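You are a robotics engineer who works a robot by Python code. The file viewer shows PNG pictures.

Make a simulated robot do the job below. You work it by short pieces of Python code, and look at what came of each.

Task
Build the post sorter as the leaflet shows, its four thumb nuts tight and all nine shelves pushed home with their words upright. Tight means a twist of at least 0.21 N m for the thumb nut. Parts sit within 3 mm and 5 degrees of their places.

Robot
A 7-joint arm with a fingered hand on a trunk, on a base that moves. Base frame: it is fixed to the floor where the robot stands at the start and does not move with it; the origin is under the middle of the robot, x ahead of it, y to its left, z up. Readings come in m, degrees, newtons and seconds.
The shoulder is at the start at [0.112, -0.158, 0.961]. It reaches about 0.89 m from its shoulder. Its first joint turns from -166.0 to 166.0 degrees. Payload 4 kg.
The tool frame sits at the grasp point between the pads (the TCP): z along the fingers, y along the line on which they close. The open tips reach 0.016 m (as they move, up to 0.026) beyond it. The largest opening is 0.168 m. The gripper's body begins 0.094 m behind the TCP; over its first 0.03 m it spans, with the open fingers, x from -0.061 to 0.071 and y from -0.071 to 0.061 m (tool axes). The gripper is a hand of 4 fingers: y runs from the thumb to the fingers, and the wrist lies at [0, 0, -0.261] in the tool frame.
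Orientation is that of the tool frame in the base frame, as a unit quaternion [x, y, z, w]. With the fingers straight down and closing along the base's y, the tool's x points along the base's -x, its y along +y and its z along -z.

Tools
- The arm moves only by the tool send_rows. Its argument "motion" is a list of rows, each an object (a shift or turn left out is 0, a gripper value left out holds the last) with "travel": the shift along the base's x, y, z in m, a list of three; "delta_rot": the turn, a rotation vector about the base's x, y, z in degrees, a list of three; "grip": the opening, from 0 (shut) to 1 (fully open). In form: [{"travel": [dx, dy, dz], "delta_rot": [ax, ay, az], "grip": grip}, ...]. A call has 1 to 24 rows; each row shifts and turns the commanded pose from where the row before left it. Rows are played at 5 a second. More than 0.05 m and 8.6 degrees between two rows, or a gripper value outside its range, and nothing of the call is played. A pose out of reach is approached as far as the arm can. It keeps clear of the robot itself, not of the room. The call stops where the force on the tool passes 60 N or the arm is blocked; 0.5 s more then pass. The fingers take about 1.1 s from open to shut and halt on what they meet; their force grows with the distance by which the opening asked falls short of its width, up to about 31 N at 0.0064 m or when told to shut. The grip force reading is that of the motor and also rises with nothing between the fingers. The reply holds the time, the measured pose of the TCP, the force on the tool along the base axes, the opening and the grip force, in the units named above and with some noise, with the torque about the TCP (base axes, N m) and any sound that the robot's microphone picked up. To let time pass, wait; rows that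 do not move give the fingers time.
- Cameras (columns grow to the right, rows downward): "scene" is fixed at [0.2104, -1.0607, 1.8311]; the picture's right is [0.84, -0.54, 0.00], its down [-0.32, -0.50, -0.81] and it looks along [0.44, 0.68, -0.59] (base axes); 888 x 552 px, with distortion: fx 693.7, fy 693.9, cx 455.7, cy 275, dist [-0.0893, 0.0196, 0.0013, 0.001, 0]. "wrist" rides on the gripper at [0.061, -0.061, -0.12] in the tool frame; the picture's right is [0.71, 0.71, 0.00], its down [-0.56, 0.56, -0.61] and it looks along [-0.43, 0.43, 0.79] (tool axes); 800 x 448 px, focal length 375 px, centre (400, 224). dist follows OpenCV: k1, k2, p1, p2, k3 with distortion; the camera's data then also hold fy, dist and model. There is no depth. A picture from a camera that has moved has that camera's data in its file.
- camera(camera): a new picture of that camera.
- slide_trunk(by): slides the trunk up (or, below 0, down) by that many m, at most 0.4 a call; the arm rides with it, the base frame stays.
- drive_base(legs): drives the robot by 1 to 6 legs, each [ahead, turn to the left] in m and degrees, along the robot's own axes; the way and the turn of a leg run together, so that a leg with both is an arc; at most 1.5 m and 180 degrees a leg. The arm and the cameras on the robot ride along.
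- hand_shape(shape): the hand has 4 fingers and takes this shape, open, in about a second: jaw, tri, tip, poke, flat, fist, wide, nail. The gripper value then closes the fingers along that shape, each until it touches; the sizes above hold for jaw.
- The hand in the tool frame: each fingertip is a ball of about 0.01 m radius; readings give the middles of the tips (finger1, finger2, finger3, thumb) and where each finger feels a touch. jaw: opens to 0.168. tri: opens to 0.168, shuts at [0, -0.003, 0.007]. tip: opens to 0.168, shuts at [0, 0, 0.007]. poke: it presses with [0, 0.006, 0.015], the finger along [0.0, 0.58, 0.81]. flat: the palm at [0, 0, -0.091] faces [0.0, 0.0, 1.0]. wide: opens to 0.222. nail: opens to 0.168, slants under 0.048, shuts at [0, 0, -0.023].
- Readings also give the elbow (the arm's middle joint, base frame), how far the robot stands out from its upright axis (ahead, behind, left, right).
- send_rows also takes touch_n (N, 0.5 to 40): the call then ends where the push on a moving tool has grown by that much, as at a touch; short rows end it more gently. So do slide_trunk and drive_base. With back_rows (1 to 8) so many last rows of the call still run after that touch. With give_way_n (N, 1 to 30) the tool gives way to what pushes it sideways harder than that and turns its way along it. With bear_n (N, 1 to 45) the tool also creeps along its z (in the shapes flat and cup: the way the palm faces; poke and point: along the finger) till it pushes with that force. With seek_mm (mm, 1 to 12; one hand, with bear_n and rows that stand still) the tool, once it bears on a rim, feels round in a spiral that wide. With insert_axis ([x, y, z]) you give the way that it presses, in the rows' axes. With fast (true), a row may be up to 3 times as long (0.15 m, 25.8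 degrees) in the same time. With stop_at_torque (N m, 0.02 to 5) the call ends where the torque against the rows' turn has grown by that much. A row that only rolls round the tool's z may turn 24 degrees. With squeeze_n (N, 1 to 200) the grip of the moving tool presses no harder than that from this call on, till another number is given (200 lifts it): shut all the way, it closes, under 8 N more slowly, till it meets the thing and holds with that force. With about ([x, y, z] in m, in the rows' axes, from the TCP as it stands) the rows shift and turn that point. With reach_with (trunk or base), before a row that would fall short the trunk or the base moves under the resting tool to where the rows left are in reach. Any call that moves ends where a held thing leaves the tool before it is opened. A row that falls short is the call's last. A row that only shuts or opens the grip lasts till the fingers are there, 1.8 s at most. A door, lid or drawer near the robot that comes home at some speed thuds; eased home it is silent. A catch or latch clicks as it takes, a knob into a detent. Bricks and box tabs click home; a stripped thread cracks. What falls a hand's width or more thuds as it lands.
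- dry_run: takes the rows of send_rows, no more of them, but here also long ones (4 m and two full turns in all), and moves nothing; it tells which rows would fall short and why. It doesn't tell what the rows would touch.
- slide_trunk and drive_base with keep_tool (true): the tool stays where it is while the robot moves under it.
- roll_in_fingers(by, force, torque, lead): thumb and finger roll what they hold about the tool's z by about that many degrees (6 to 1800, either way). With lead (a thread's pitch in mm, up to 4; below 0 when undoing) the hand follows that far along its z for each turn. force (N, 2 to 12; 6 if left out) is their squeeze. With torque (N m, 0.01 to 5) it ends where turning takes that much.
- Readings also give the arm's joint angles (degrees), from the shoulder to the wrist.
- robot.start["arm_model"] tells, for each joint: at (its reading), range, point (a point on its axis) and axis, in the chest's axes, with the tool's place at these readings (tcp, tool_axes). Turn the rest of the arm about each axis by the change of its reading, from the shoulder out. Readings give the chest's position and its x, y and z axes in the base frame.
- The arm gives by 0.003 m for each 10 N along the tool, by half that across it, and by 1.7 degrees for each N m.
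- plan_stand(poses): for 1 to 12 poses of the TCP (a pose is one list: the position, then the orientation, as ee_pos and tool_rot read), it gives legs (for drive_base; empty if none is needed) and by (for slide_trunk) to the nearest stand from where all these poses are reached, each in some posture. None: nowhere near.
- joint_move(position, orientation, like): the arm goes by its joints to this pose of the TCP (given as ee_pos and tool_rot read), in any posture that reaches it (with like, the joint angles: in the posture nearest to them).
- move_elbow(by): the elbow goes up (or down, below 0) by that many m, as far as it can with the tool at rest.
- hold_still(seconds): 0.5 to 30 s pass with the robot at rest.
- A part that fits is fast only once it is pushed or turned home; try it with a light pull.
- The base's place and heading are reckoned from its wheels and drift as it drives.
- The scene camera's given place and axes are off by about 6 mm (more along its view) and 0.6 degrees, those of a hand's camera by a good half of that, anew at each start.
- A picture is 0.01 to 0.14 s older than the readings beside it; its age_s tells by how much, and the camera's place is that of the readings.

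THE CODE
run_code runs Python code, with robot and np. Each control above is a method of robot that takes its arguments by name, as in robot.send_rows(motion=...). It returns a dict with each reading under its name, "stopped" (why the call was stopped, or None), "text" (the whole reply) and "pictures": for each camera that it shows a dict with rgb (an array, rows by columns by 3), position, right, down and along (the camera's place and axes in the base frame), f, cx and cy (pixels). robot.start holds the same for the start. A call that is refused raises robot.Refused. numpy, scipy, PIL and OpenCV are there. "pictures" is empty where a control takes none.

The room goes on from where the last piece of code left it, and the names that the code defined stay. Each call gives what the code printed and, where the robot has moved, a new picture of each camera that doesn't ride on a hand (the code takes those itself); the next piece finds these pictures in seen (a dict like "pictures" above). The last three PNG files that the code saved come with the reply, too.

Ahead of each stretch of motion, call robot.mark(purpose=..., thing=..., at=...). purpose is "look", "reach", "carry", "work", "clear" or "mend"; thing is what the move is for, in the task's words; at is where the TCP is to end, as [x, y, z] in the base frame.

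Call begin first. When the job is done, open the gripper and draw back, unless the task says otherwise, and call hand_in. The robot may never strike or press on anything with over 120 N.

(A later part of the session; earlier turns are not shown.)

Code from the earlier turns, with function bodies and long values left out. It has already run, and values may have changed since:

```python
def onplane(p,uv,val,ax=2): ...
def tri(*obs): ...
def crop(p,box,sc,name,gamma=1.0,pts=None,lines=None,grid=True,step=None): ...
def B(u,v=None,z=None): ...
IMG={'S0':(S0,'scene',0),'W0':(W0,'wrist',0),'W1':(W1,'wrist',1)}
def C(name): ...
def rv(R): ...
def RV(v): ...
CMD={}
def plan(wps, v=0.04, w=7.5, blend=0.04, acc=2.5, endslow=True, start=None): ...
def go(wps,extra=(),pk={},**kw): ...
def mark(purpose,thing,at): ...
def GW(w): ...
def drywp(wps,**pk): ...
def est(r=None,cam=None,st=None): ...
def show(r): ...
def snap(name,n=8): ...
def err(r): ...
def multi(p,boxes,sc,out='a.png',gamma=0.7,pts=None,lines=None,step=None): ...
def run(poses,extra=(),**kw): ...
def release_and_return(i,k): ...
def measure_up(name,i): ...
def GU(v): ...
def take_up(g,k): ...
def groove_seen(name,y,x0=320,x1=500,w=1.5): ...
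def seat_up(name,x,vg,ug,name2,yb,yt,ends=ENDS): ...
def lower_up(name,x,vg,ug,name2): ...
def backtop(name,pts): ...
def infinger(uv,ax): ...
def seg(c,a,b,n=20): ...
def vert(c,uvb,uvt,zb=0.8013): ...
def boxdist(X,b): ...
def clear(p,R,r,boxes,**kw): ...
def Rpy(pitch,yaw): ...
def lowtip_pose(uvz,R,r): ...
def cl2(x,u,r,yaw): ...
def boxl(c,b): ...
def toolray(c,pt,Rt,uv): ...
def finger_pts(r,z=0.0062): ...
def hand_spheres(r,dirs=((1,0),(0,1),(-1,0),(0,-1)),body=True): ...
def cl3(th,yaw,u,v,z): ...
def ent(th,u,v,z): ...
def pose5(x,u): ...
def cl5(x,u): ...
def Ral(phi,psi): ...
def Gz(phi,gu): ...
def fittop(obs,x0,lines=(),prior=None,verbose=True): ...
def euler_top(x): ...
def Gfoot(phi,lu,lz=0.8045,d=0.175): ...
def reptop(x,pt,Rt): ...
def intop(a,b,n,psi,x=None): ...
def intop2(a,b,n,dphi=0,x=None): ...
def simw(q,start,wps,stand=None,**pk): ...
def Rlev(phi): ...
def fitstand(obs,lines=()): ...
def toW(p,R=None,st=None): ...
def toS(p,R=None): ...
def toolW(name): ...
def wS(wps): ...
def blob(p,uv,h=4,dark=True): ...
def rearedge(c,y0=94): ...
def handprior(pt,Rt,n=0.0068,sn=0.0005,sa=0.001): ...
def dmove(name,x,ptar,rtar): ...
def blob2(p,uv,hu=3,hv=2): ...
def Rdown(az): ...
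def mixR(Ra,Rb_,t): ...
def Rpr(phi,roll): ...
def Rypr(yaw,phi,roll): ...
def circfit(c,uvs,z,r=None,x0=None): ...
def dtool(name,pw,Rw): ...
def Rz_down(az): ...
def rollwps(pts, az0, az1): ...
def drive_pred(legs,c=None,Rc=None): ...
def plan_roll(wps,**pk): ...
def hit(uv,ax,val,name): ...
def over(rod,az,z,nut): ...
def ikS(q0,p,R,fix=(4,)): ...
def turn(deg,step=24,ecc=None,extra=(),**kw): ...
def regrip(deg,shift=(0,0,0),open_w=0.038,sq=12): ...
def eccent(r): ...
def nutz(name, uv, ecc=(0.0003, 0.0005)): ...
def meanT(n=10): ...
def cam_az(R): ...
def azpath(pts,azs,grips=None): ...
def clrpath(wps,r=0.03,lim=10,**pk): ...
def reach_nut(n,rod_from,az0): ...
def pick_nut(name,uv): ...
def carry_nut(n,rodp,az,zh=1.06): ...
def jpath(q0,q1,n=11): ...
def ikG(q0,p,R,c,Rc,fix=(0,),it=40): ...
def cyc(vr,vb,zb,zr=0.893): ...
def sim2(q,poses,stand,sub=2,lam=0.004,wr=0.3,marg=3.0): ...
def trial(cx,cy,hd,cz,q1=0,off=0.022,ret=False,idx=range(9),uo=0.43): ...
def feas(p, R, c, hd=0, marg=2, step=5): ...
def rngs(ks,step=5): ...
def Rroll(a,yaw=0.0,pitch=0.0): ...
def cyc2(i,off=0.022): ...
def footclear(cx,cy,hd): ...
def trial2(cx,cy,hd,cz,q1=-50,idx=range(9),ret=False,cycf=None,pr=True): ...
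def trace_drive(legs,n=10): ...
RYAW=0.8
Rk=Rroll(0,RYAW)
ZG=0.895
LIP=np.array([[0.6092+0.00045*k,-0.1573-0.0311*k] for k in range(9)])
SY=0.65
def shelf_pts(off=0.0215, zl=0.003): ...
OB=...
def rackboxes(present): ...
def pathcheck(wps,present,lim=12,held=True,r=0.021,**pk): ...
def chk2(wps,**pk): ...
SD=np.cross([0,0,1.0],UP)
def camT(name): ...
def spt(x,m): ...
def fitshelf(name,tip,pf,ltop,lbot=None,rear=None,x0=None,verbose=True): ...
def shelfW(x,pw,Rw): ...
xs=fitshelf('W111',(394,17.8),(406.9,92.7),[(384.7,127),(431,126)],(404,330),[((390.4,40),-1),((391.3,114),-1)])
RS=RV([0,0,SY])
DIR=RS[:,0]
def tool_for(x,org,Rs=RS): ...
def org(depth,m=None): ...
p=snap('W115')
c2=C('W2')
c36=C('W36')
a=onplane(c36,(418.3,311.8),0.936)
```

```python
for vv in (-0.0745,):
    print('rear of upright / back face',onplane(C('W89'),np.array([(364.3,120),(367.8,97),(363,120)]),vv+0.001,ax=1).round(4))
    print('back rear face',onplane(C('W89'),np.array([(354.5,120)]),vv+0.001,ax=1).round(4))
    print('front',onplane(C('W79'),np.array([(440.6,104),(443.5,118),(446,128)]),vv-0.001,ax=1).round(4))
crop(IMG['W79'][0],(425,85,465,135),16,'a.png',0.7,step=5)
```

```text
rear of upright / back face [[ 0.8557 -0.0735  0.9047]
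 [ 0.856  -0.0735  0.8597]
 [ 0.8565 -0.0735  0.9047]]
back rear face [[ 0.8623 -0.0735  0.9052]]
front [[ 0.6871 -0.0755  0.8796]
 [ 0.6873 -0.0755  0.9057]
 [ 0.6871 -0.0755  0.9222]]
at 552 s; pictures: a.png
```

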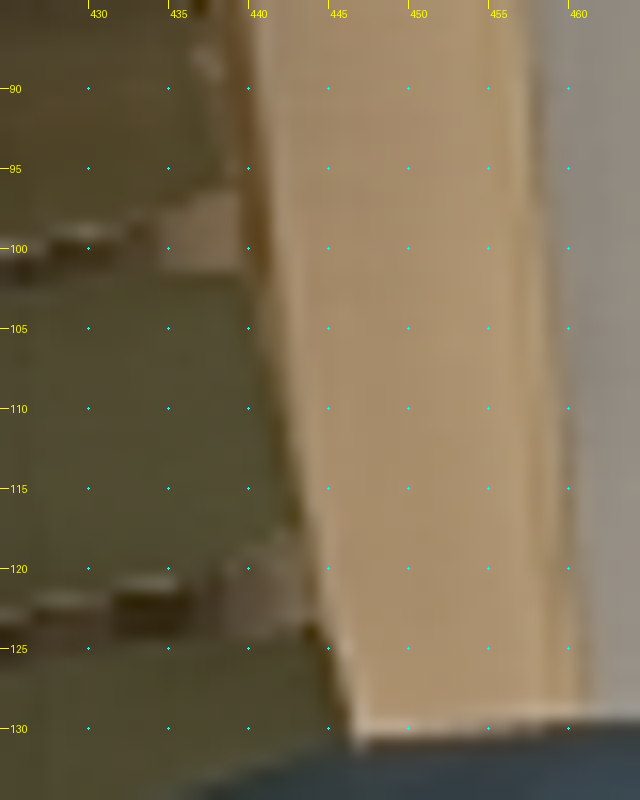

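```python
LT=0.171;LL=0.178;LD=0.008
xs0=np.array([0.0,-0.020,0.0008,0.4,2.28,-1.3])
BAYM=[np.array([0.680,0.2679,0]),np.array([0.6815,0.2679-0.1342,0]),np.array([0.683,0.2679-0.2684,0])];ROWZ=[0.8648,0.908,0.9511]
def mouthof(b,row): return BAYM[b]+[0,0,ROWZ[row]]
for row in (0,2):
    for lev in (0,1):
        x_=xs0.copy()
        if lev: x_[4]=0.5
        pw,Rw=tool_for(x_,org(0.170,mouthof(0,row)))
        bx={'top':((0.663,-0.107,0.991),(0.871,0.38,1.009)),'base':((0.663,-0.107,0.8),(0.871,0.38,0.8245)),'table':OB['table'],'upL':((0.680,0.328,0.8),(0.86,0.342,1.0)),'lip':((0.672,0.214,0.9),(0.68,0.322,0.916))}
        for r_ in (0.0205,0.029,0.032): print(row,lev,r_,clear(pw,Rw,r_,bx))
pw,Rw=toW(CMD['p'],CMD['R'])
def grip_pose(k,u=None): return np.array([(LIP[k,0] if u is None else u)-0.0012,LIP[k,1],ZG])
def to_rack(k,w=0.0475):
    pw,Rw=toW(CMD['p'],CMD['R']);g=grip_pose(k);a=pw-DIR*0.03;dv=pw[1]-g[1]
    return wS([(a,Rw,CMD['g']),((0.60,pw[1]-0.02,pw[2]+0.3*(0.9-pw[2])),Rroll(86,SY),GW(w)),((0.565,g[1]+0.25*dv,0.90),Rroll(18,RYAW),GW(w)),(g-Rk[:,2]*0.05,Rk,GW(w)),(g-Rk[:,2]*0.022,Rk,GW(w))])
wps=to_rack(3);pk=dict(v=0.04,w=8,acc=3,blend=0.025)
tr=chk2(wps,**pk);drywp(wps,**pk);pathcheck(wps,range(1,9),held=False,r=0.032,**pk)
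```

```text
0 0 0.0205 {'top': (np.float64(84.5), 'knu1'), 'base': (np.float64(4.7), 'dist2'), 'table': (np.float64(1.5), 'body'), 'upL': (np.float64(14.6), 'dist3'), 'lip': (np.float64(7.5), 'dist1')}
0 0 0.029 {'top': (np.float64(81.1), 'knu1'), 'base': (np.float64(0.4), 'dist2'), 'table': (np.float64(1.5), 'body'), 'upL': (np.float64(9.5), 'dist3'), 'lip': (np.float64(2.5), 'dist1')}
0 0 0.032 {'top': (np.float64(80.1), 'knu1'), 'base': (np.float64(-1.3), 'dist2'), 'table': (np.float64(1.5), 'body'), 'upL': (np.float64(7.6), 'dist3'), 'lip': (np.float64(0.7), 'dist1')}
0 1 0.0205 {'top': (np.float64(82.8), 'knu1'), 'base': (np.float64(5.5), 'dist2'), 'table': (np.float64(4.7), 'body'), 'upL': (np.float64(14.8), 'dist0'), 'lip': (np.float64(7.0), 'dist1')}
0 1 0.029 {'top': (np.float64(79.3), 'knu1'), 'base': (np.float64(1.1), 'dist2'), 'table': (np.float64(4.7), 'body'), 'upL': (np.float64(9.6), 'dist0'), 'lip': (np.float64(2.0), 'dist1')}
0 1 0.032 {'top': (np.float64(78.3), 'knu1'), 'base': (np.float64(-0.5), 'dist2'), 'table': (np.float64(4.7), 'body'), 'upL': (np.float64(7.8), 'dist0'), 'lip': (np.float64(0.4), 'dist1')}
2 0 0.0205 {'top': (np.float64(7.8), 'dist1'), 'base': (np.float64(79.4), 'knu2'), 'table': (np.float64(87.4), 'body'), 'upL': (np.float64(14.6), 'dist3'), 'lip': (np.float64(4.6), 'dist2')}
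2 0 0.029 {'top': (np.float64(3.2), 'dist1'), 'base': (np.float64(75.7), 'knu2'), 'table': (np.float64(87.4), 'body'), 'upL': (np.float64(9.5), 'dist3'), 'lip': (np.float64(-0.3), 'dist2')}
2 0 0.032 {'top': (np.float64(1.7), 'dist1'), 'base': (np.float64(74.7), 'knu2'), 'table': (np.float64(87.4), 'body'), 'upL': (np.float64(7.6), 'dist3'), 'lip': (np.float64(-1.9), 'dist2')}
2 1 0.0205 {'top': (np.float64(7.0), 'dist1'), 'base': (np.float64(81.0), 'knu2'), 'table': (np.float64(91.0), 'body'), 'upL': (np.float64(14.8), 'dist0'), 'lip': (np.float64(5.2), 'dist2')}
2 1 0.029 {'top': (np.float64(2.5), 'dist1'), 'base': (np.float64(77.5), 'knu2'), 'table': (np.float64(91.0), 'body'), 'upL': (np.float64(9.6), 'dist0'), 'lip': (np.float64(0.3), 'dist2')}
2 1 0.032 {'top': (np.float64(0.9), 'dist1'), 'base': (np.float64(76.5), 'knu2'), 'table': (np.float64(91.0), 'body'), 'upL': (np.float64(7.8), 'dist0'), 'lip': (np.float64(-1.3), 'dist2')}
rows 19 end [ 16.  88.   8. 117. -59. -20. 106.] err 0.0 
  min [-30.  29.  -5.  61. -63. -30.  53.] max [ 16.  93.  42. 127.  43. -12. 106.]
every row is in reach
   [0.665 0.287 0.907] {'body': (-1.3, 'tip2')}
   [0.643 0.285 0.907] 
   [0.612 0.27  0.906] 
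   [0.598 0.24  0.905] 
   [0.594 0.203 0.904] 
   [0.591 0.165 0.904] 
   [0.587 0.128 0.903] 
   [0.584 0.09  0.903] 
   [0.58  0.052 0.902] 
   [0.577 0.015 0.902] 
   [ 0.574 -0.023  0.901] 
   [ 0.57  -0.061  0.901] 
   [ 0.567 -0.098  0.9  ] 
   [ 0.564 -0.136  0.899] 
   [ 0.563 -0.174  0.898] 
   [ 0.561 -0.211  0.896] 
   [ 0.561 -0.245  0.895] 
   [ 0.577 -0.251  0.895] 
   [ 0.587 -0.251  0.895] {'s2': (7.4, 'tip2'), 's4': (7.6, 'tip0')}
at 552 s; pictures: scene
```

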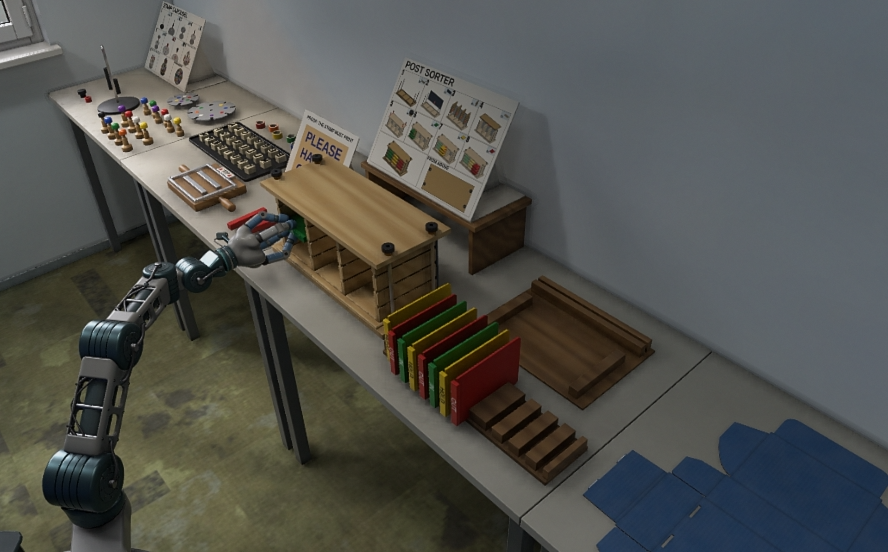

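```python
def release(w=0.041,back=0.002):
    dd=-(toS(DIR)-toS(np.zeros(3)))*back
    mark('clear',THING,CMD['p']+dd*15)
    r=robot.send_rows(motion=[{'grip':GW(w)}]);show(r);CMD['g']=GW(w);print(np.array(r['fingertips']).round(4).tolist(),r.get('touch'));return r
def go_rack(k,w=0.0475):
    wps=to_rack(k,w);ps=plan(wps,v=0.04,w=8,acc=3,blend=0.025)
    pg,Rg=toS(grip_pose(k),Rk);a=ps[-1][0]
    for t in (0.4,0.78,1.0): ps.append((a+(pg-a)*t,Rg,GW(w)))
    mark('reach',THING,pg);return run(ps)
THING='green IN shelf'
r=release()
p=snap('W116');crop(p,(320,40,500,190),5,'a.png',0.7)
```

```text
t 553.9 stop None uvz [0.6874 0.2873 0.9064] F [ 0.1  0.6 -0.1] T [-0.03  0.    0.02] w 0.0409 gf 0.1 q [-17.6, 27.7, 43.4, 58.5, 40.1, -11.6, 52.2] chest z 0.7499
[[0.0304, -0.0007, 0.0074], [0.0004, 0.0304, 0.0059], [-0.0303, -0.0003, 0.0064], [0.0004, -0.0298, 0.0066]] None
at 554 s; pictures: scene, a.png
```

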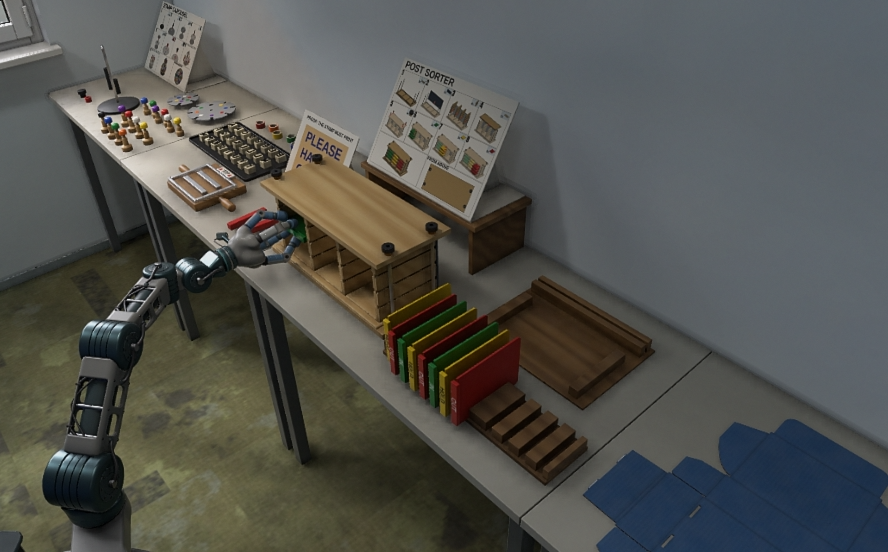

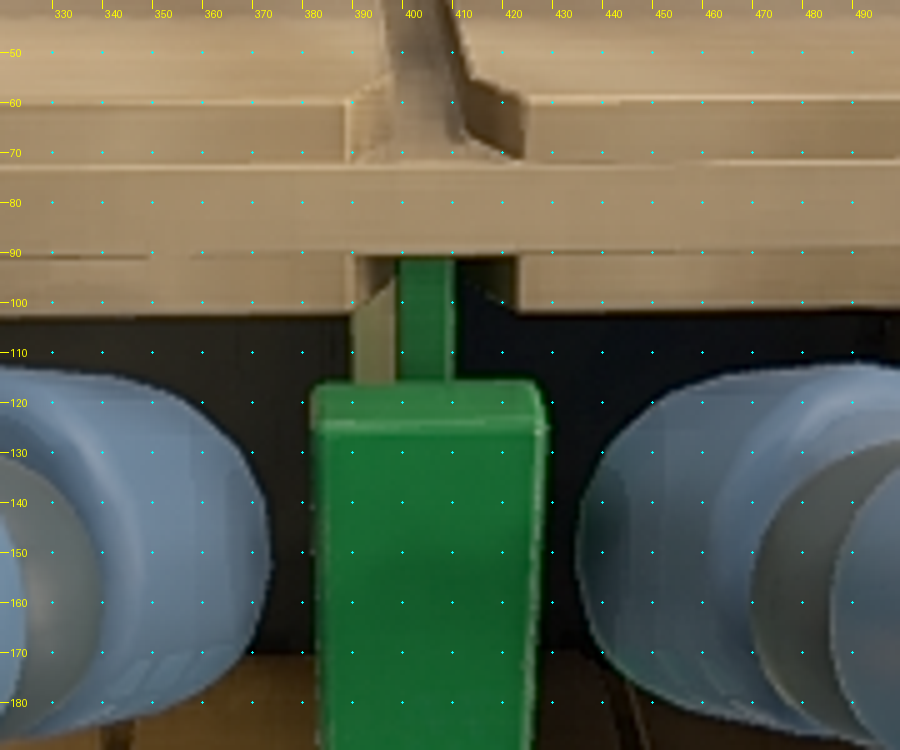

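```python
r=go_rack(3)
p=snap('W117');c=C('W117');crop(p,(280,0,540,280),4,'b.png',0.7)
print(toolW('W117')[0],grip_pose(3),rv(toolW('W117')[1]@Rk.T))
```

```text
t 558.5 stop None uvz [ 0.6169 -0.2515  0.8936] F [-0.9 -0.1  0.1] T [-0.04  0.02 -0.01] w 0.0471 gf 0.1 q [20.3, 79.8, 7.9, 115.7, -55.0, -21.1, 107.9] chest z 0.7499
   est [ 0.6166 -0.2513  0.8943] est-cmd mm [-0.1 -0.6 -0.7] deg [-0.1  -0.25  0.08]
   >> ['touch: [-, -, [-0.0352, -0.003, 0.0175], -]', "joints allow a turn about the tool's z of: [60.0, -290.0]"]
[ 0.6092 -0.2513  0.8945] [ 0.6093 -0.2506  0.895 ] [-0.1254 -0.2129  0.0587]
at 559 s; pictures: scene, b.png
```

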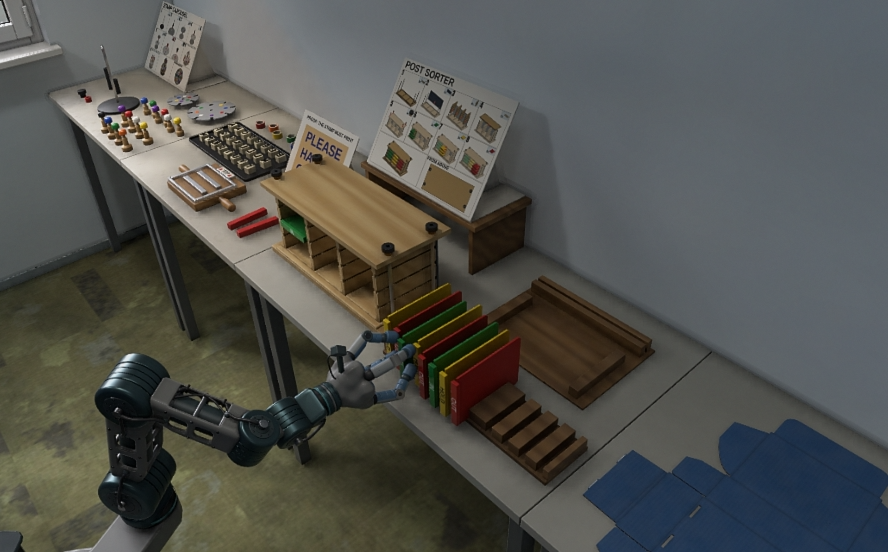

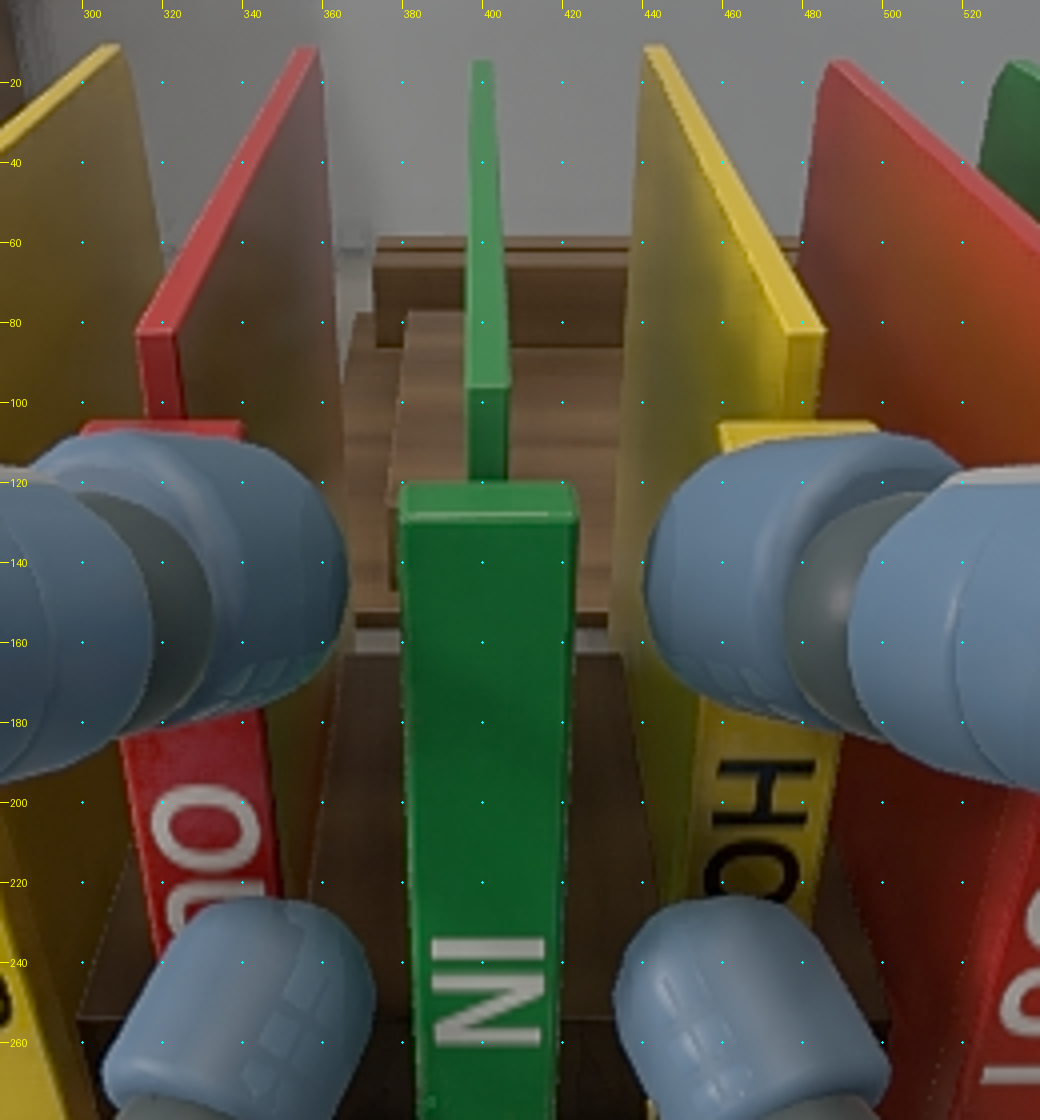

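```python
def grip_lip(name,uv):
    X=onplane(C(name),uv,0.9273);pw,Rw=toolW(name);rel=Rw.T@(X-pw);dn=rel@SD;da=rel[2]-0.0015
    print('lip',X.round(4),'lateral',round(dn,4),'depth err',round(da,4))
    dn=np.clip(dn,-0.004,0.004);da=np.clip(0.7*da,-0.003,0.003)
    d=CMD['R']@(SD*dn+np.array([0,0,da]))
    rows=([{'travel':B(d).tolist(),'grip':GW(0.037)}] if np.linalg.norm(d)>0.0005 else [])+[{'grip':0.0}]
    r=robot.send_rows(motion=rows,squeeze_n=25);show(r)
    if len(rows)>1: CMD['p']=CMD['p']+d
    CMD['g']=0.0;err(r);print(r.get('touch'));return r
r=grip_lip('W117',(401.5,129.3))
p=snap('W118');crop(p,(280,0,540,280),4,'b.png',0.7)
def to_bay(k,b,row,lift):
    g=toW(CMD['p']);ph,Rh=tool_for(xs0,org(-0.014,mouthof(b,row)))
    if lift:
        w=[(g+[-0.015,0,0.06],Rk),(g+[-0.05,-0.0007,0.14],Rk),((0.478,-0.14,1.015),Rroll(45,SY)),((0.478,max(ph[1]-0.07,-0.07),ph[2]+0.012),Rh),(ph,Rh)]
    else:
        w=[(g+[-0.03,0,0.038],Rk),((0.51,g[1]+0.3*max(-0.15-g[1],0),0.938),Rroll(5,RYAW)),((0.476,-0.09,0.935),Rroll(40,SY)),((0.478,max(ph[1]-0.05,-0.03),ph[2]+0.004),Rh),(ph,Rh)]
    return wS(w)
PK=dict(v=0.035,w=7.5,acc=3,blend=0.03)
wps=to_bay(3,0,2,True);tr=chk2(wps,**PK);drywp(wps,**PK);pathcheck(wps,[1,2,4,5,6,7,8],**PK)
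```

```text
lip [ 0.6116 -0.2502  0.9273] lateral -0.001 depth err 0.001
t 560.2 stop None uvz [ 0.6178 -0.2492  0.8958] F [0.8 0.5 0.6] T [-0.02  0.04 -0.03] w 0.0262 gf 25.8 q [20.1, 79.6, 7.9, 115.6, -54.5, -21.3, 108.2] chest z 0.7499
   est [ 0.6177 -0.2498  0.8953] est-cmd mm [ 0.3 -0.1  0.3] deg [-0.07 -0.21 -0.12]
[[0.0163, -0.0039, 0.0062], [-0.0038, 0.0161, 0.0052], [-0.0146, 0.0041, 0.0055], [0.0046, -0.0144, 0.005]]
rows 25 end [-41.  39.  19.  89.  53. -14.  59.] err 0.0 
  min [-42.  39. -36.  89. -61. -20.  59.] max [ 24.  95.  19. 130.  53.  -1. 129.]
every row is in reach
   [ 0.608 -0.25   0.904] {'sh-blocks': -14.8, 's2': (-4.3, 'dist2'), 's4': (-2.6, 'dist0')}
   [ 0.603 -0.25   0.924] {'sh-blocks': 5.6, 's2': (-2.2, 'tip2'), 's4': (-0.2, 'dist1')}
   [ 0.593 -0.25   0.956] {'s2': (4.2, 'tip2'), 's4': (5.8, 'tip1')}
   [ 0.581 -0.25   0.988] 
   [ 0.567 -0.249  1.019] 
   [ 0.553 -0.24   1.032] 
   [ 0.539 -0.222  1.03 ] 
   [ 0.525 -0.204  1.027] {'sh-s2': 10.4}
   [ 0.512 -0.185  1.023] {'sh-s2': 11.3}
   [ 0.498 -0.167  1.02 ] 
   [ 0.485 -0.148  1.016] 
   [ 0.478 -0.121  1.012] {'sh-top': 11.8}
   [ 0.478 -0.087  1.007] {'sh-top': 4.8}
   [ 0.478 -0.052  1.002] {'sh-top': 4.8}
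   [ 0.478 -0.018  0.997] {'sh-top': 4.8}
   [0.478 0.017 0.992] {'sh-top': 4.9}
   [0.478 0.051 0.987] {'sh-top': 5.2}
   [0.478 0.086 0.981] {'sh-top': 5.8}
   [0.478 0.121 0.976] {'sh-top': 6.5}
   [0.478 0.155 0.971] {'sh-top': 10.6}
   [0.478 0.19  0.966] 
   [0.48  0.224 0.961] 
   [0.483 0.256 0.955] 
   [0.486 0.277 0.952] 
   [0.487 0.286 0.95 ]
at 560 s; pictures: scene, b.png
```

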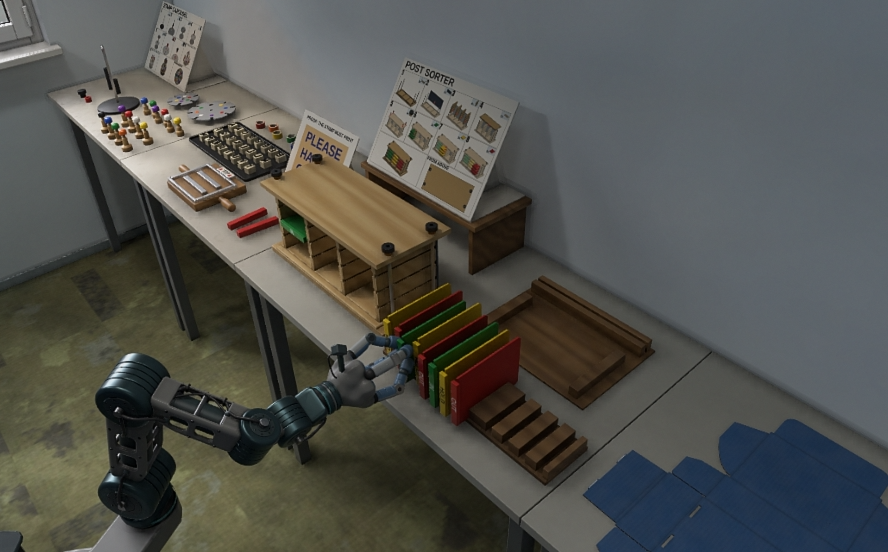

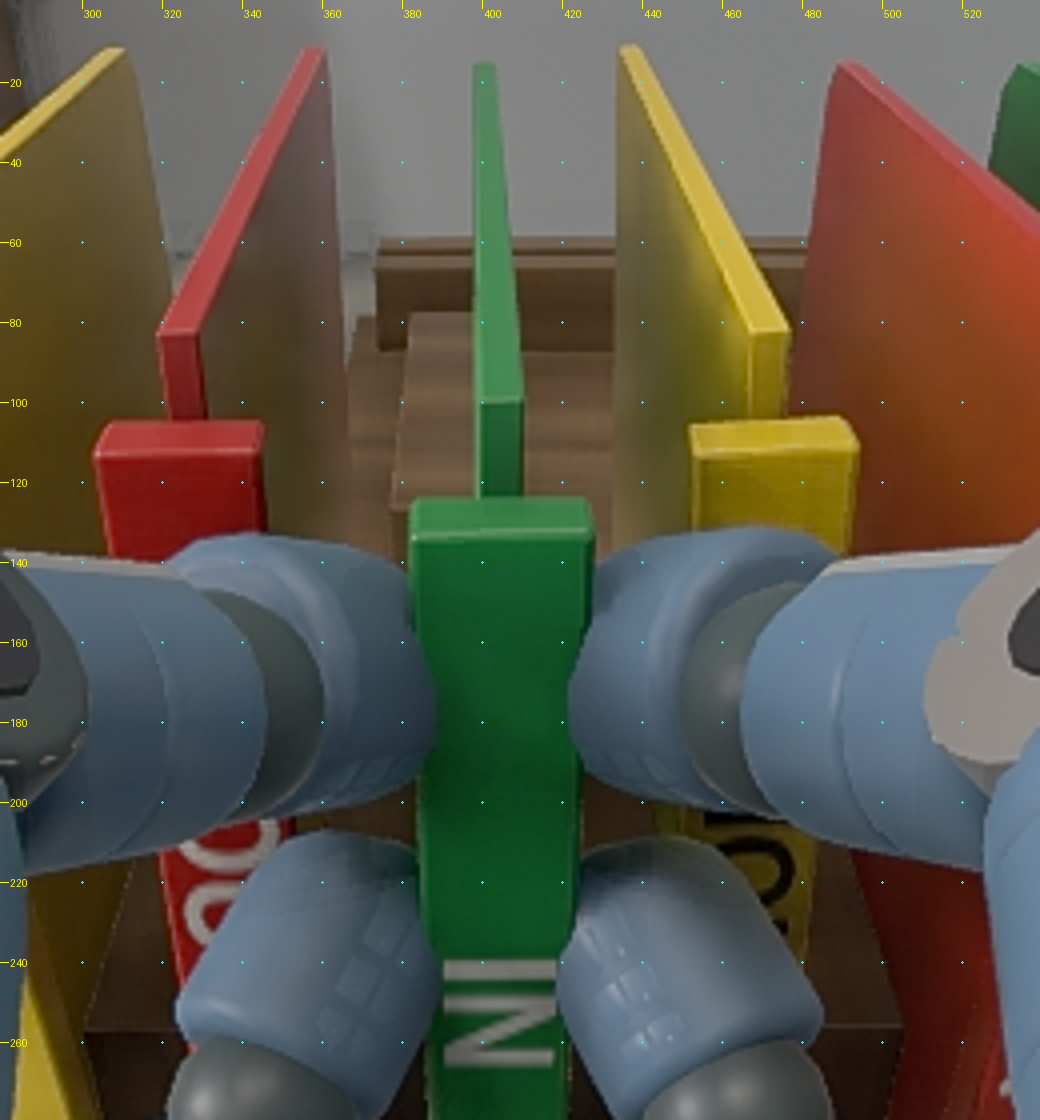

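```python
def to_bay(k,b,row,lift):
    g=toW(CMD['p']);ph,Rh=tool_for(xs0,org(-0.014,mouthof(b,row)))
    if lift:
        w=[(g+[-0.02,0,0.055],Rk),(g+[-0.055,-0.0007,0.147],Rk),((0.468,-0.145,1.018),Rroll(45,SY)),((0.470,max(ph[1]-0.07,-0.07),ph[2]+0.012),Rh),(ph,Rh)]
    else:
        w=[(g+[-0.03,0,0.038],Rk),((0.51,g[1]+0.3*max(-0.15-g[1],0),0.938),Rroll(5,RYAW)),((0.474,-0.09,0.935),Rroll(40,SY)),((0.476,max(ph[1]-0.05,-0.03),ph[2]+0.004),Rh),(ph,Rh)]
    return wS(w)
PK=dict(v=0.038,w=8,acc=3,blend=0.03)
wps=to_bay(3,0,2,True);tr=chk2(wps,**PK);drywp(wps,**PK);pathcheck(wps,[1,2,4,5,6,7,8],**PK)
```

```text
rows 24 end [-41.  39.  19.  89.  53. -14.  59.] err 0.0 
  min [-42.  39. -40.  89. -67. -20.  59.] max [ 25.  99.  19. 131.  53.  -0. 130.]
every row is in reach
   [ 0.607 -0.25   0.904] {'sh-blocks': -14.4, 's2': (-4.1, 'dist2'), 's4': (-1.9, 'dist0')}
   [ 0.599 -0.25   0.925] {'sh-blocks': 6.7, 's2': (-0.7, 'tip2'), 's4': (1.4, 'tip1')}
   [ 0.587 -0.25   0.958] {'s2': (10.7, 'tip2'), 's4': (11.9, 'tip1')}
   [ 0.574 -0.25   0.993] 
   [ 0.56  -0.249  1.026] 
   [ 0.546 -0.239  1.039] 
   [ 0.531 -0.221  1.035] 
   [ 0.515 -0.202  1.031] 
   [ 0.5   -0.184  1.027] 
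   [ 0.485 -0.165  1.023] 
   [ 0.472 -0.144  1.018] 
   [ 0.468 -0.112  1.013] 
   [ 0.468 -0.075  1.007] 
   [ 0.469 -0.038  1.001] 
   [ 0.469 -0.001  0.996] 
   [0.469 0.036 0.99 ] 
   [0.469 0.073 0.984] 
   [0.469 0.11  0.978] 
   [0.47  0.147 0.973] 
   [0.47  0.184 0.967] 
   [0.472 0.221 0.961] 
   [0.48  0.255 0.955] 
   [0.485 0.276 0.952] 
   [0.487 0.286 0.95 ]
at 560 s; pictures: scene
```

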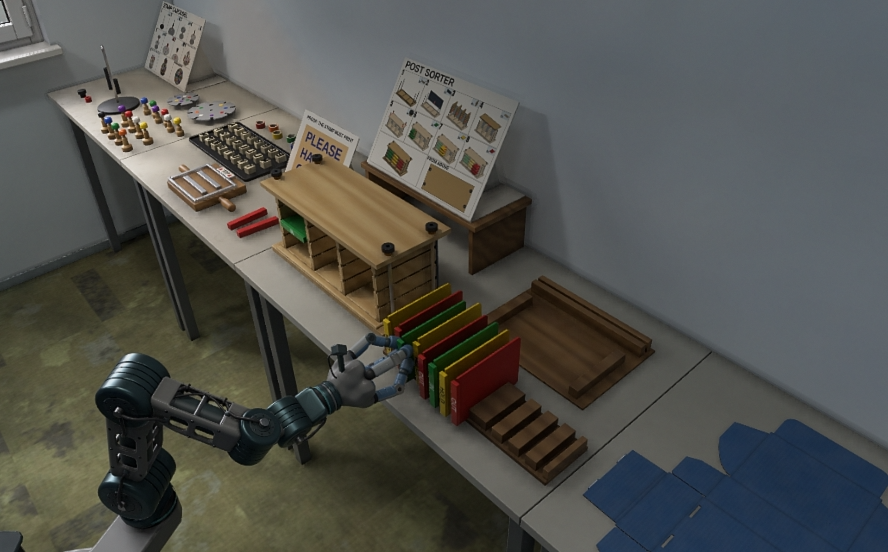

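```python
mark('carry',THING,wps[-1][0])
r=go(wps,pk=PK)
def look_bay(name):
    p=snap(name);multi(p,[(370,0,440,140),(380,300,430,350)],8,'b.png',0.7);crop(p,(200,0,620,200),2.8,'a.png',0.7);return p
p=look_bay('W119')
```

```text
t 566.3 stop None uvz [0.5016 0.2907 0.9498] F [-0.3  0.9 -0.7] T [ 0.05  0.08 -0.03] w 0.0265 gf 24.5 q [-40.6, 38.3, 19.3, 89.0, 53.5, -13.5, 59.2] chest z 0.7501
   est [0.5019 0.2904 0.9497] est-cmd mm [-0.   3.2 -0.5] deg [-0.01  0.09  0.06]
   >> ['touch: [[0.016, -0.0032, 0.0049], [-0.0044, 0.0154, 0.0054], [-0.0154, 0.004, 0.0066], [0.0033, -0.015, 0.0057]]', "joints allow a turn about the tool's z of: [120.0, -230.0]"]
at 566 s; pictures: scene, b.png, a.png
```

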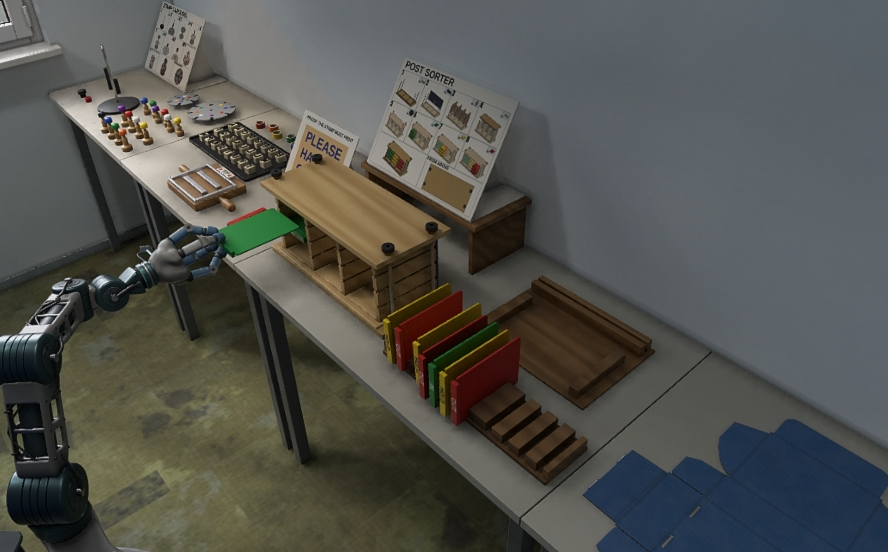

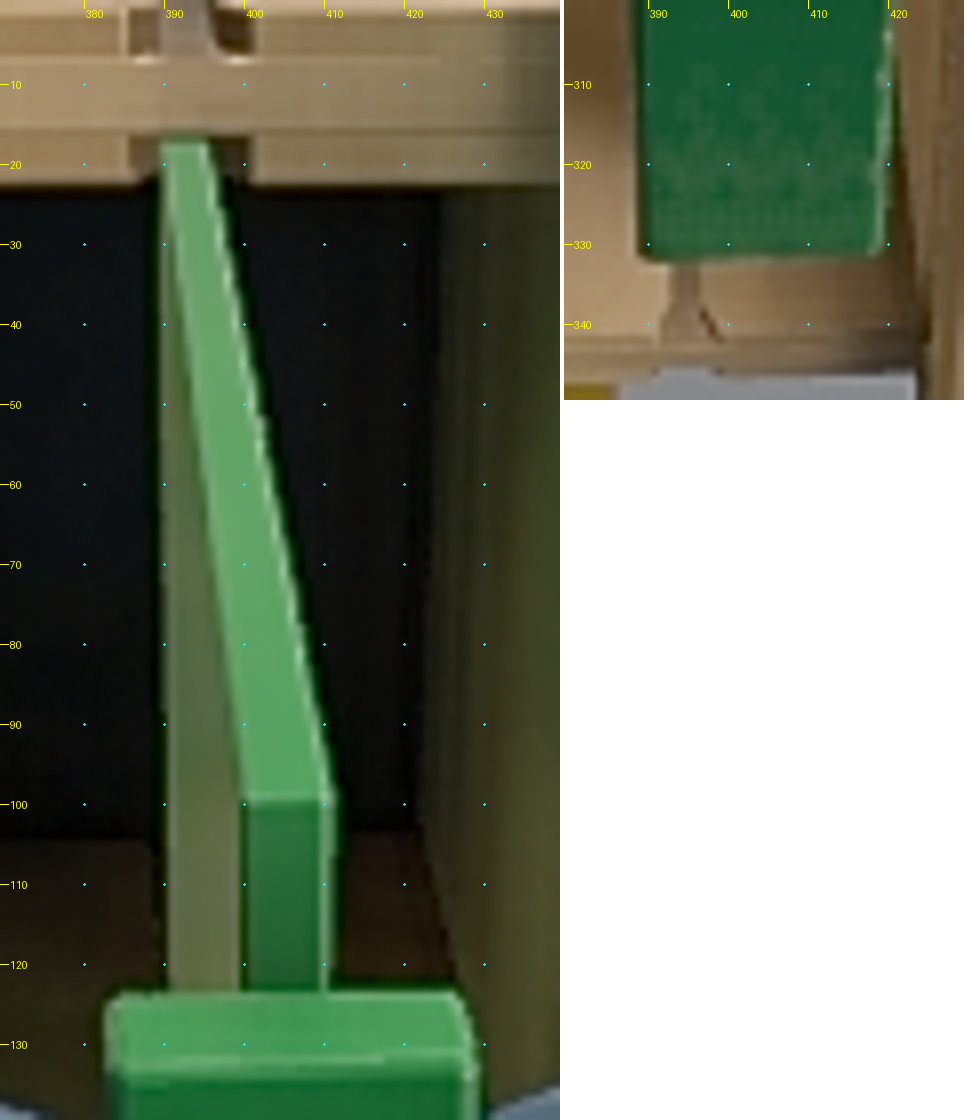

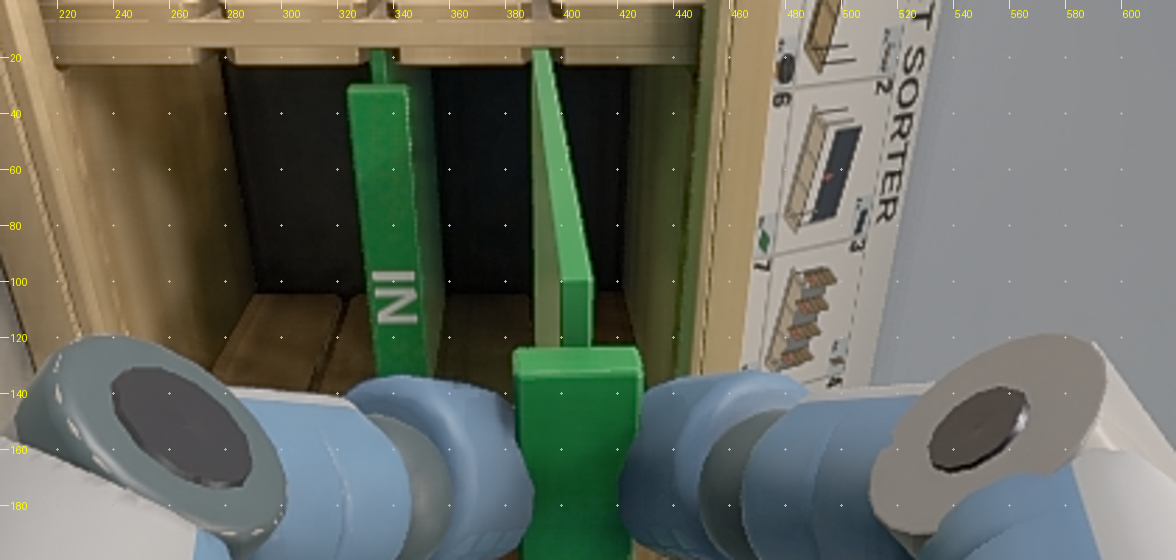

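```python
def fitbay(name,b,row,gro,tip,pf,ltop,lbot,rear):
    x=fitshelf(name,tip,pf,ltop,lbot,rear)
    m=mouthof(b,row);G=onplane(C(name),gro,m[0]-0.0007,ax=0);mm=np.array([m[0],G[1]-0.0641,G[2]])
    ps,Rs=shelfW(x,*toolW(name));rear_c=ps+Rs@[LL,0,0]
    print('groove',G.round(4),'mouth',mm.round(4),'nominal',m.round(4));print('shelf rot',rv(Rs).round(2),'rear err mm',((rear_c-(mm+DIR*((rear_c-mm)@DIR)))*1000).round(1),'front err',((ps-(mm+DIR*((ps-mm)@DIR)))*1000).round(1),'depth',round((rear_c-mm)@DIR,4))
    return x,mm
xs,mm=fitbay('W119',0,2,(393.3,16.2),(392.7,17.2),(405.5,99.5),[(382.5,134),(429.5,133)],(404,332.3),[((389.3,40),-1),((390.2,118),-1)])
```

```text
shelf in tool (a,b,n) mm [ -1.4 -21.5   0.5] rot [ 0.17  2.4  -0.58] res [-0.4  0.2 -0.2 -0.7  0.3  0.8 -0.8 -0.2 -0.4  0.2  0.4 -1.5 -0. ]
groove [0.6793 0.3325 0.9507] mouth [0.68   0.2684 0.9507] nominal [0.68   0.2679 0.9511]
shelf rot [-0.29  0.21  1.4 ] rear err mm [-0.   3.3 -1. ] front err [-0.   1.  -0.4] depth -0.0152
at 566 s; pictures: none, as the robot has not moved
```

```python
def cmd_for(name,pw,Rw,k=0.4):
    a,Ra=dtool(name,pw,Rw);b,Rb_=toS(pw,Rw);b=b-[0,0.0008,-0.0002]
    return b+k*(a-b),RV(k*rv(Ra@Rb_.T))@Rb_
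def insert(name,x,mm,level=0.8,k=0.4):
    def at(dep):
        x_=x.copy();f=np.clip((dep-0.05)/0.10,0,1);x_[4]-=level*f
        return cmd_for(name,*tool_for(x_,org(dep,mm)),k=k)+(0.0,)
    ps=[at(dp) for dp in [-0.009,-0.003]+list(np.linspace(0.005,0.177,22))]
    mark('carry',THING,at(0.169)[0])
    r=run(ps,touch_n=6)
    pw,Rw=toW(*est());o,Rs=shelfW(x,pw,Rw);print('depth',round((o-mm)@DIR+LL,4),'lateral',((o-mm)@RS[:,1]).round(4),'z',(o-mm)[2].round(4));return r
def look_home(name):
    p=snap(name);crop(p,(300,40,520,190),5,'b.png',0.7);return p
r=insert('W119',xs,mm)
p=look_home('W120')
```

```text
t 574.7 stop stopped in row 24: the force on the tool changed by as much as was asked; the commanded pose now lies on the row's line, as far along as the tool got uvz [0.687  0.2889 0.9505] F [-2.4  3.1 -1.4] T [0.05 0.08 0.02] w 0.0265 gf 25.0 q [-14.2, 22.8, 42.9, 49.7, 41.2, -3.9, 46.6] chest z 0.7502
   est [0.6872 0.2889 0.9503] est-cmd mm [ 0.   1.8 -0.2] deg [ 0.06 -0.31  0.19]
   >> ['touch: [[0.0158, -0.0047, 0.0052], [-0.0039, 0.0161, 0.0045], [-0.0147, 0.0041, 0.006], [0.004, -0.015, 0.0047]]', "joints allow a turn about the tool's z of: [130.0, -220.0]"]
depth 0.1698 lateral 0.0001 z 0.0
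at 575 s; pictures: scene, b.png
```

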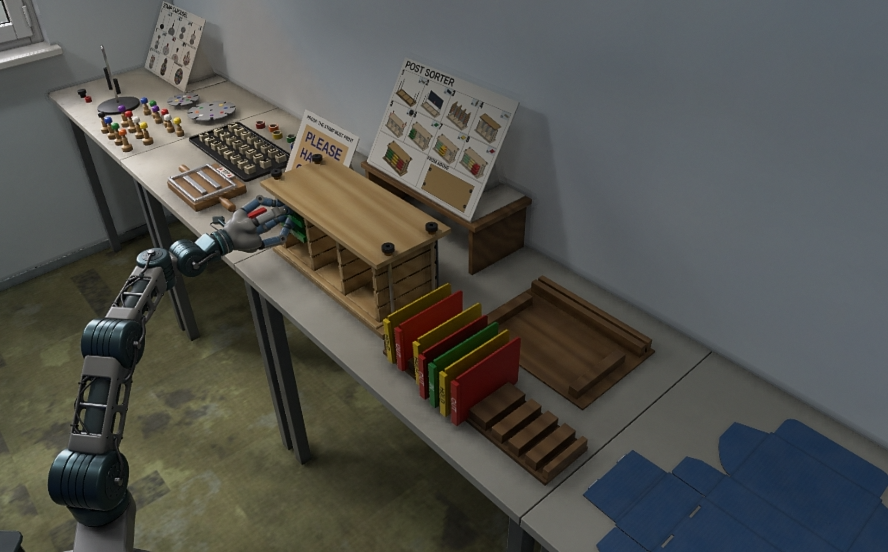

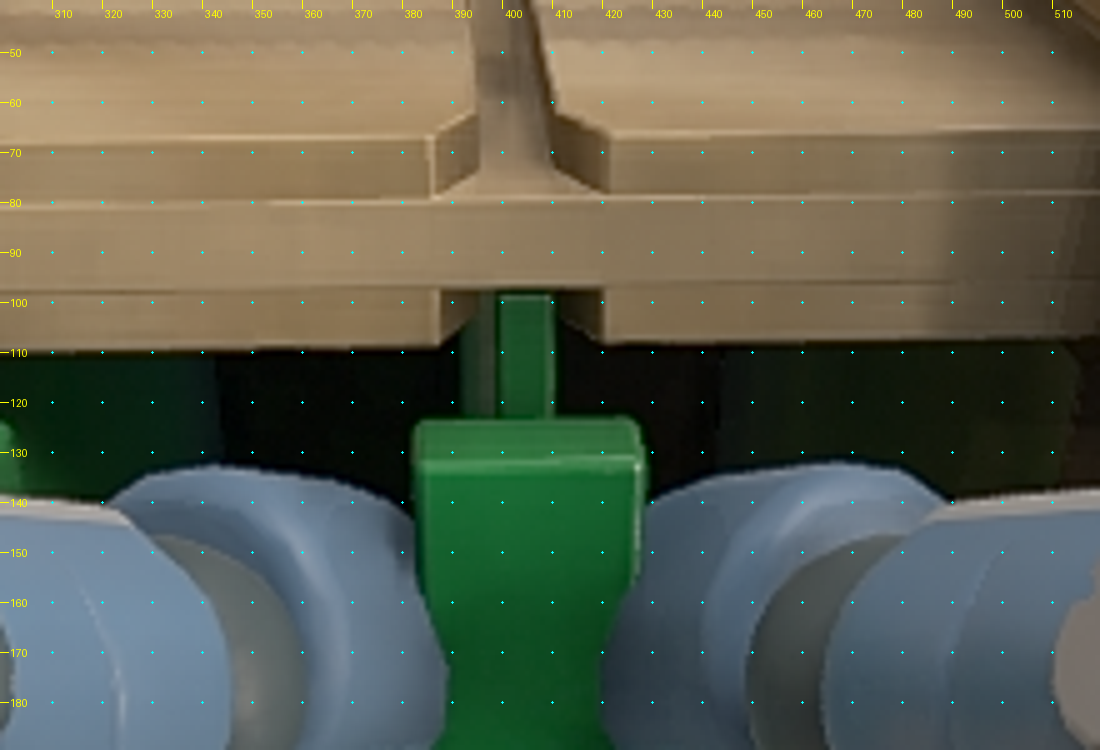

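```python
r=release(0.039)
ft=np.array(r['fingertips']);ok=np.linalg.norm(ft[:,:2],axis=1).min()>0.026
p=snap('W121');crop(p,(300,40,520,190),4,'a.png',0.7)
if ok:
    wps=to_rack(6);tr=chk2(wps,v=0.04,w=8,acc=3,blend=0.025);drywp(wps,v=0.04,w=8,acc=3,blend=0.025)
    r=go_rack(6)
    p=snap('W122');c=C('W122');crop(p,(280,0,540,280),4,'b.png',0.7)
    print(toolW('W122')[0],grip_pose(6),rv(toolW('W122')[1]@Rk.T))
```

```text
t 576.2 stop None uvz [0.6884 0.286  0.9514] F [ 0.6 -0.  -0.9] T [ 0.01 -0.01  0.03] w 0.0389 gf 0.0 q [-14.3, 23.3, 42.4, 50.4, 40.9, -4.0, 46.7] chest z 0.7501
[[0.0293, 0.0006, 0.0077], [0.0002, 0.0289, 0.0073], [-0.0288, -0.0003, 0.0073], [-0.0001, -0.0285, 0.007]] None
rows 21 end [ 33.  81.  14. 109. -67. -15. 105.] err 0.0 
  min [-28.  24.  -7.  53. -71. -28.  47.] max [ 33.  88.  41. 129.  43.  -5. 105.]
every row is in reach
t 581.3 stop None uvz [ 0.619  -0.3442  0.8948] F [-0.1  0.4 -0.5] T [-0.05 -0.    0.04] w 0.047 gf 0.1 q [33.9, 74.8, 14.9, 106.2, -61.9, -15.6, 107.9] chest z 0.7483
   est [ 0.6193 -0.3443  0.8957] est-cmd mm [ 2.4 -0.3  0.7] deg [-0.05  0.24 -0.17]
   >> ["joints allow a turn about the tool's z of: [60.0, -290.0]"]
[ 0.6131 -0.3443  0.896 ] [ 0.6107 -0.3439  0.895 ] [-0.0685  0.2684 -0.1727]
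at 581 s; pictures: scene, a.png, b.png
```

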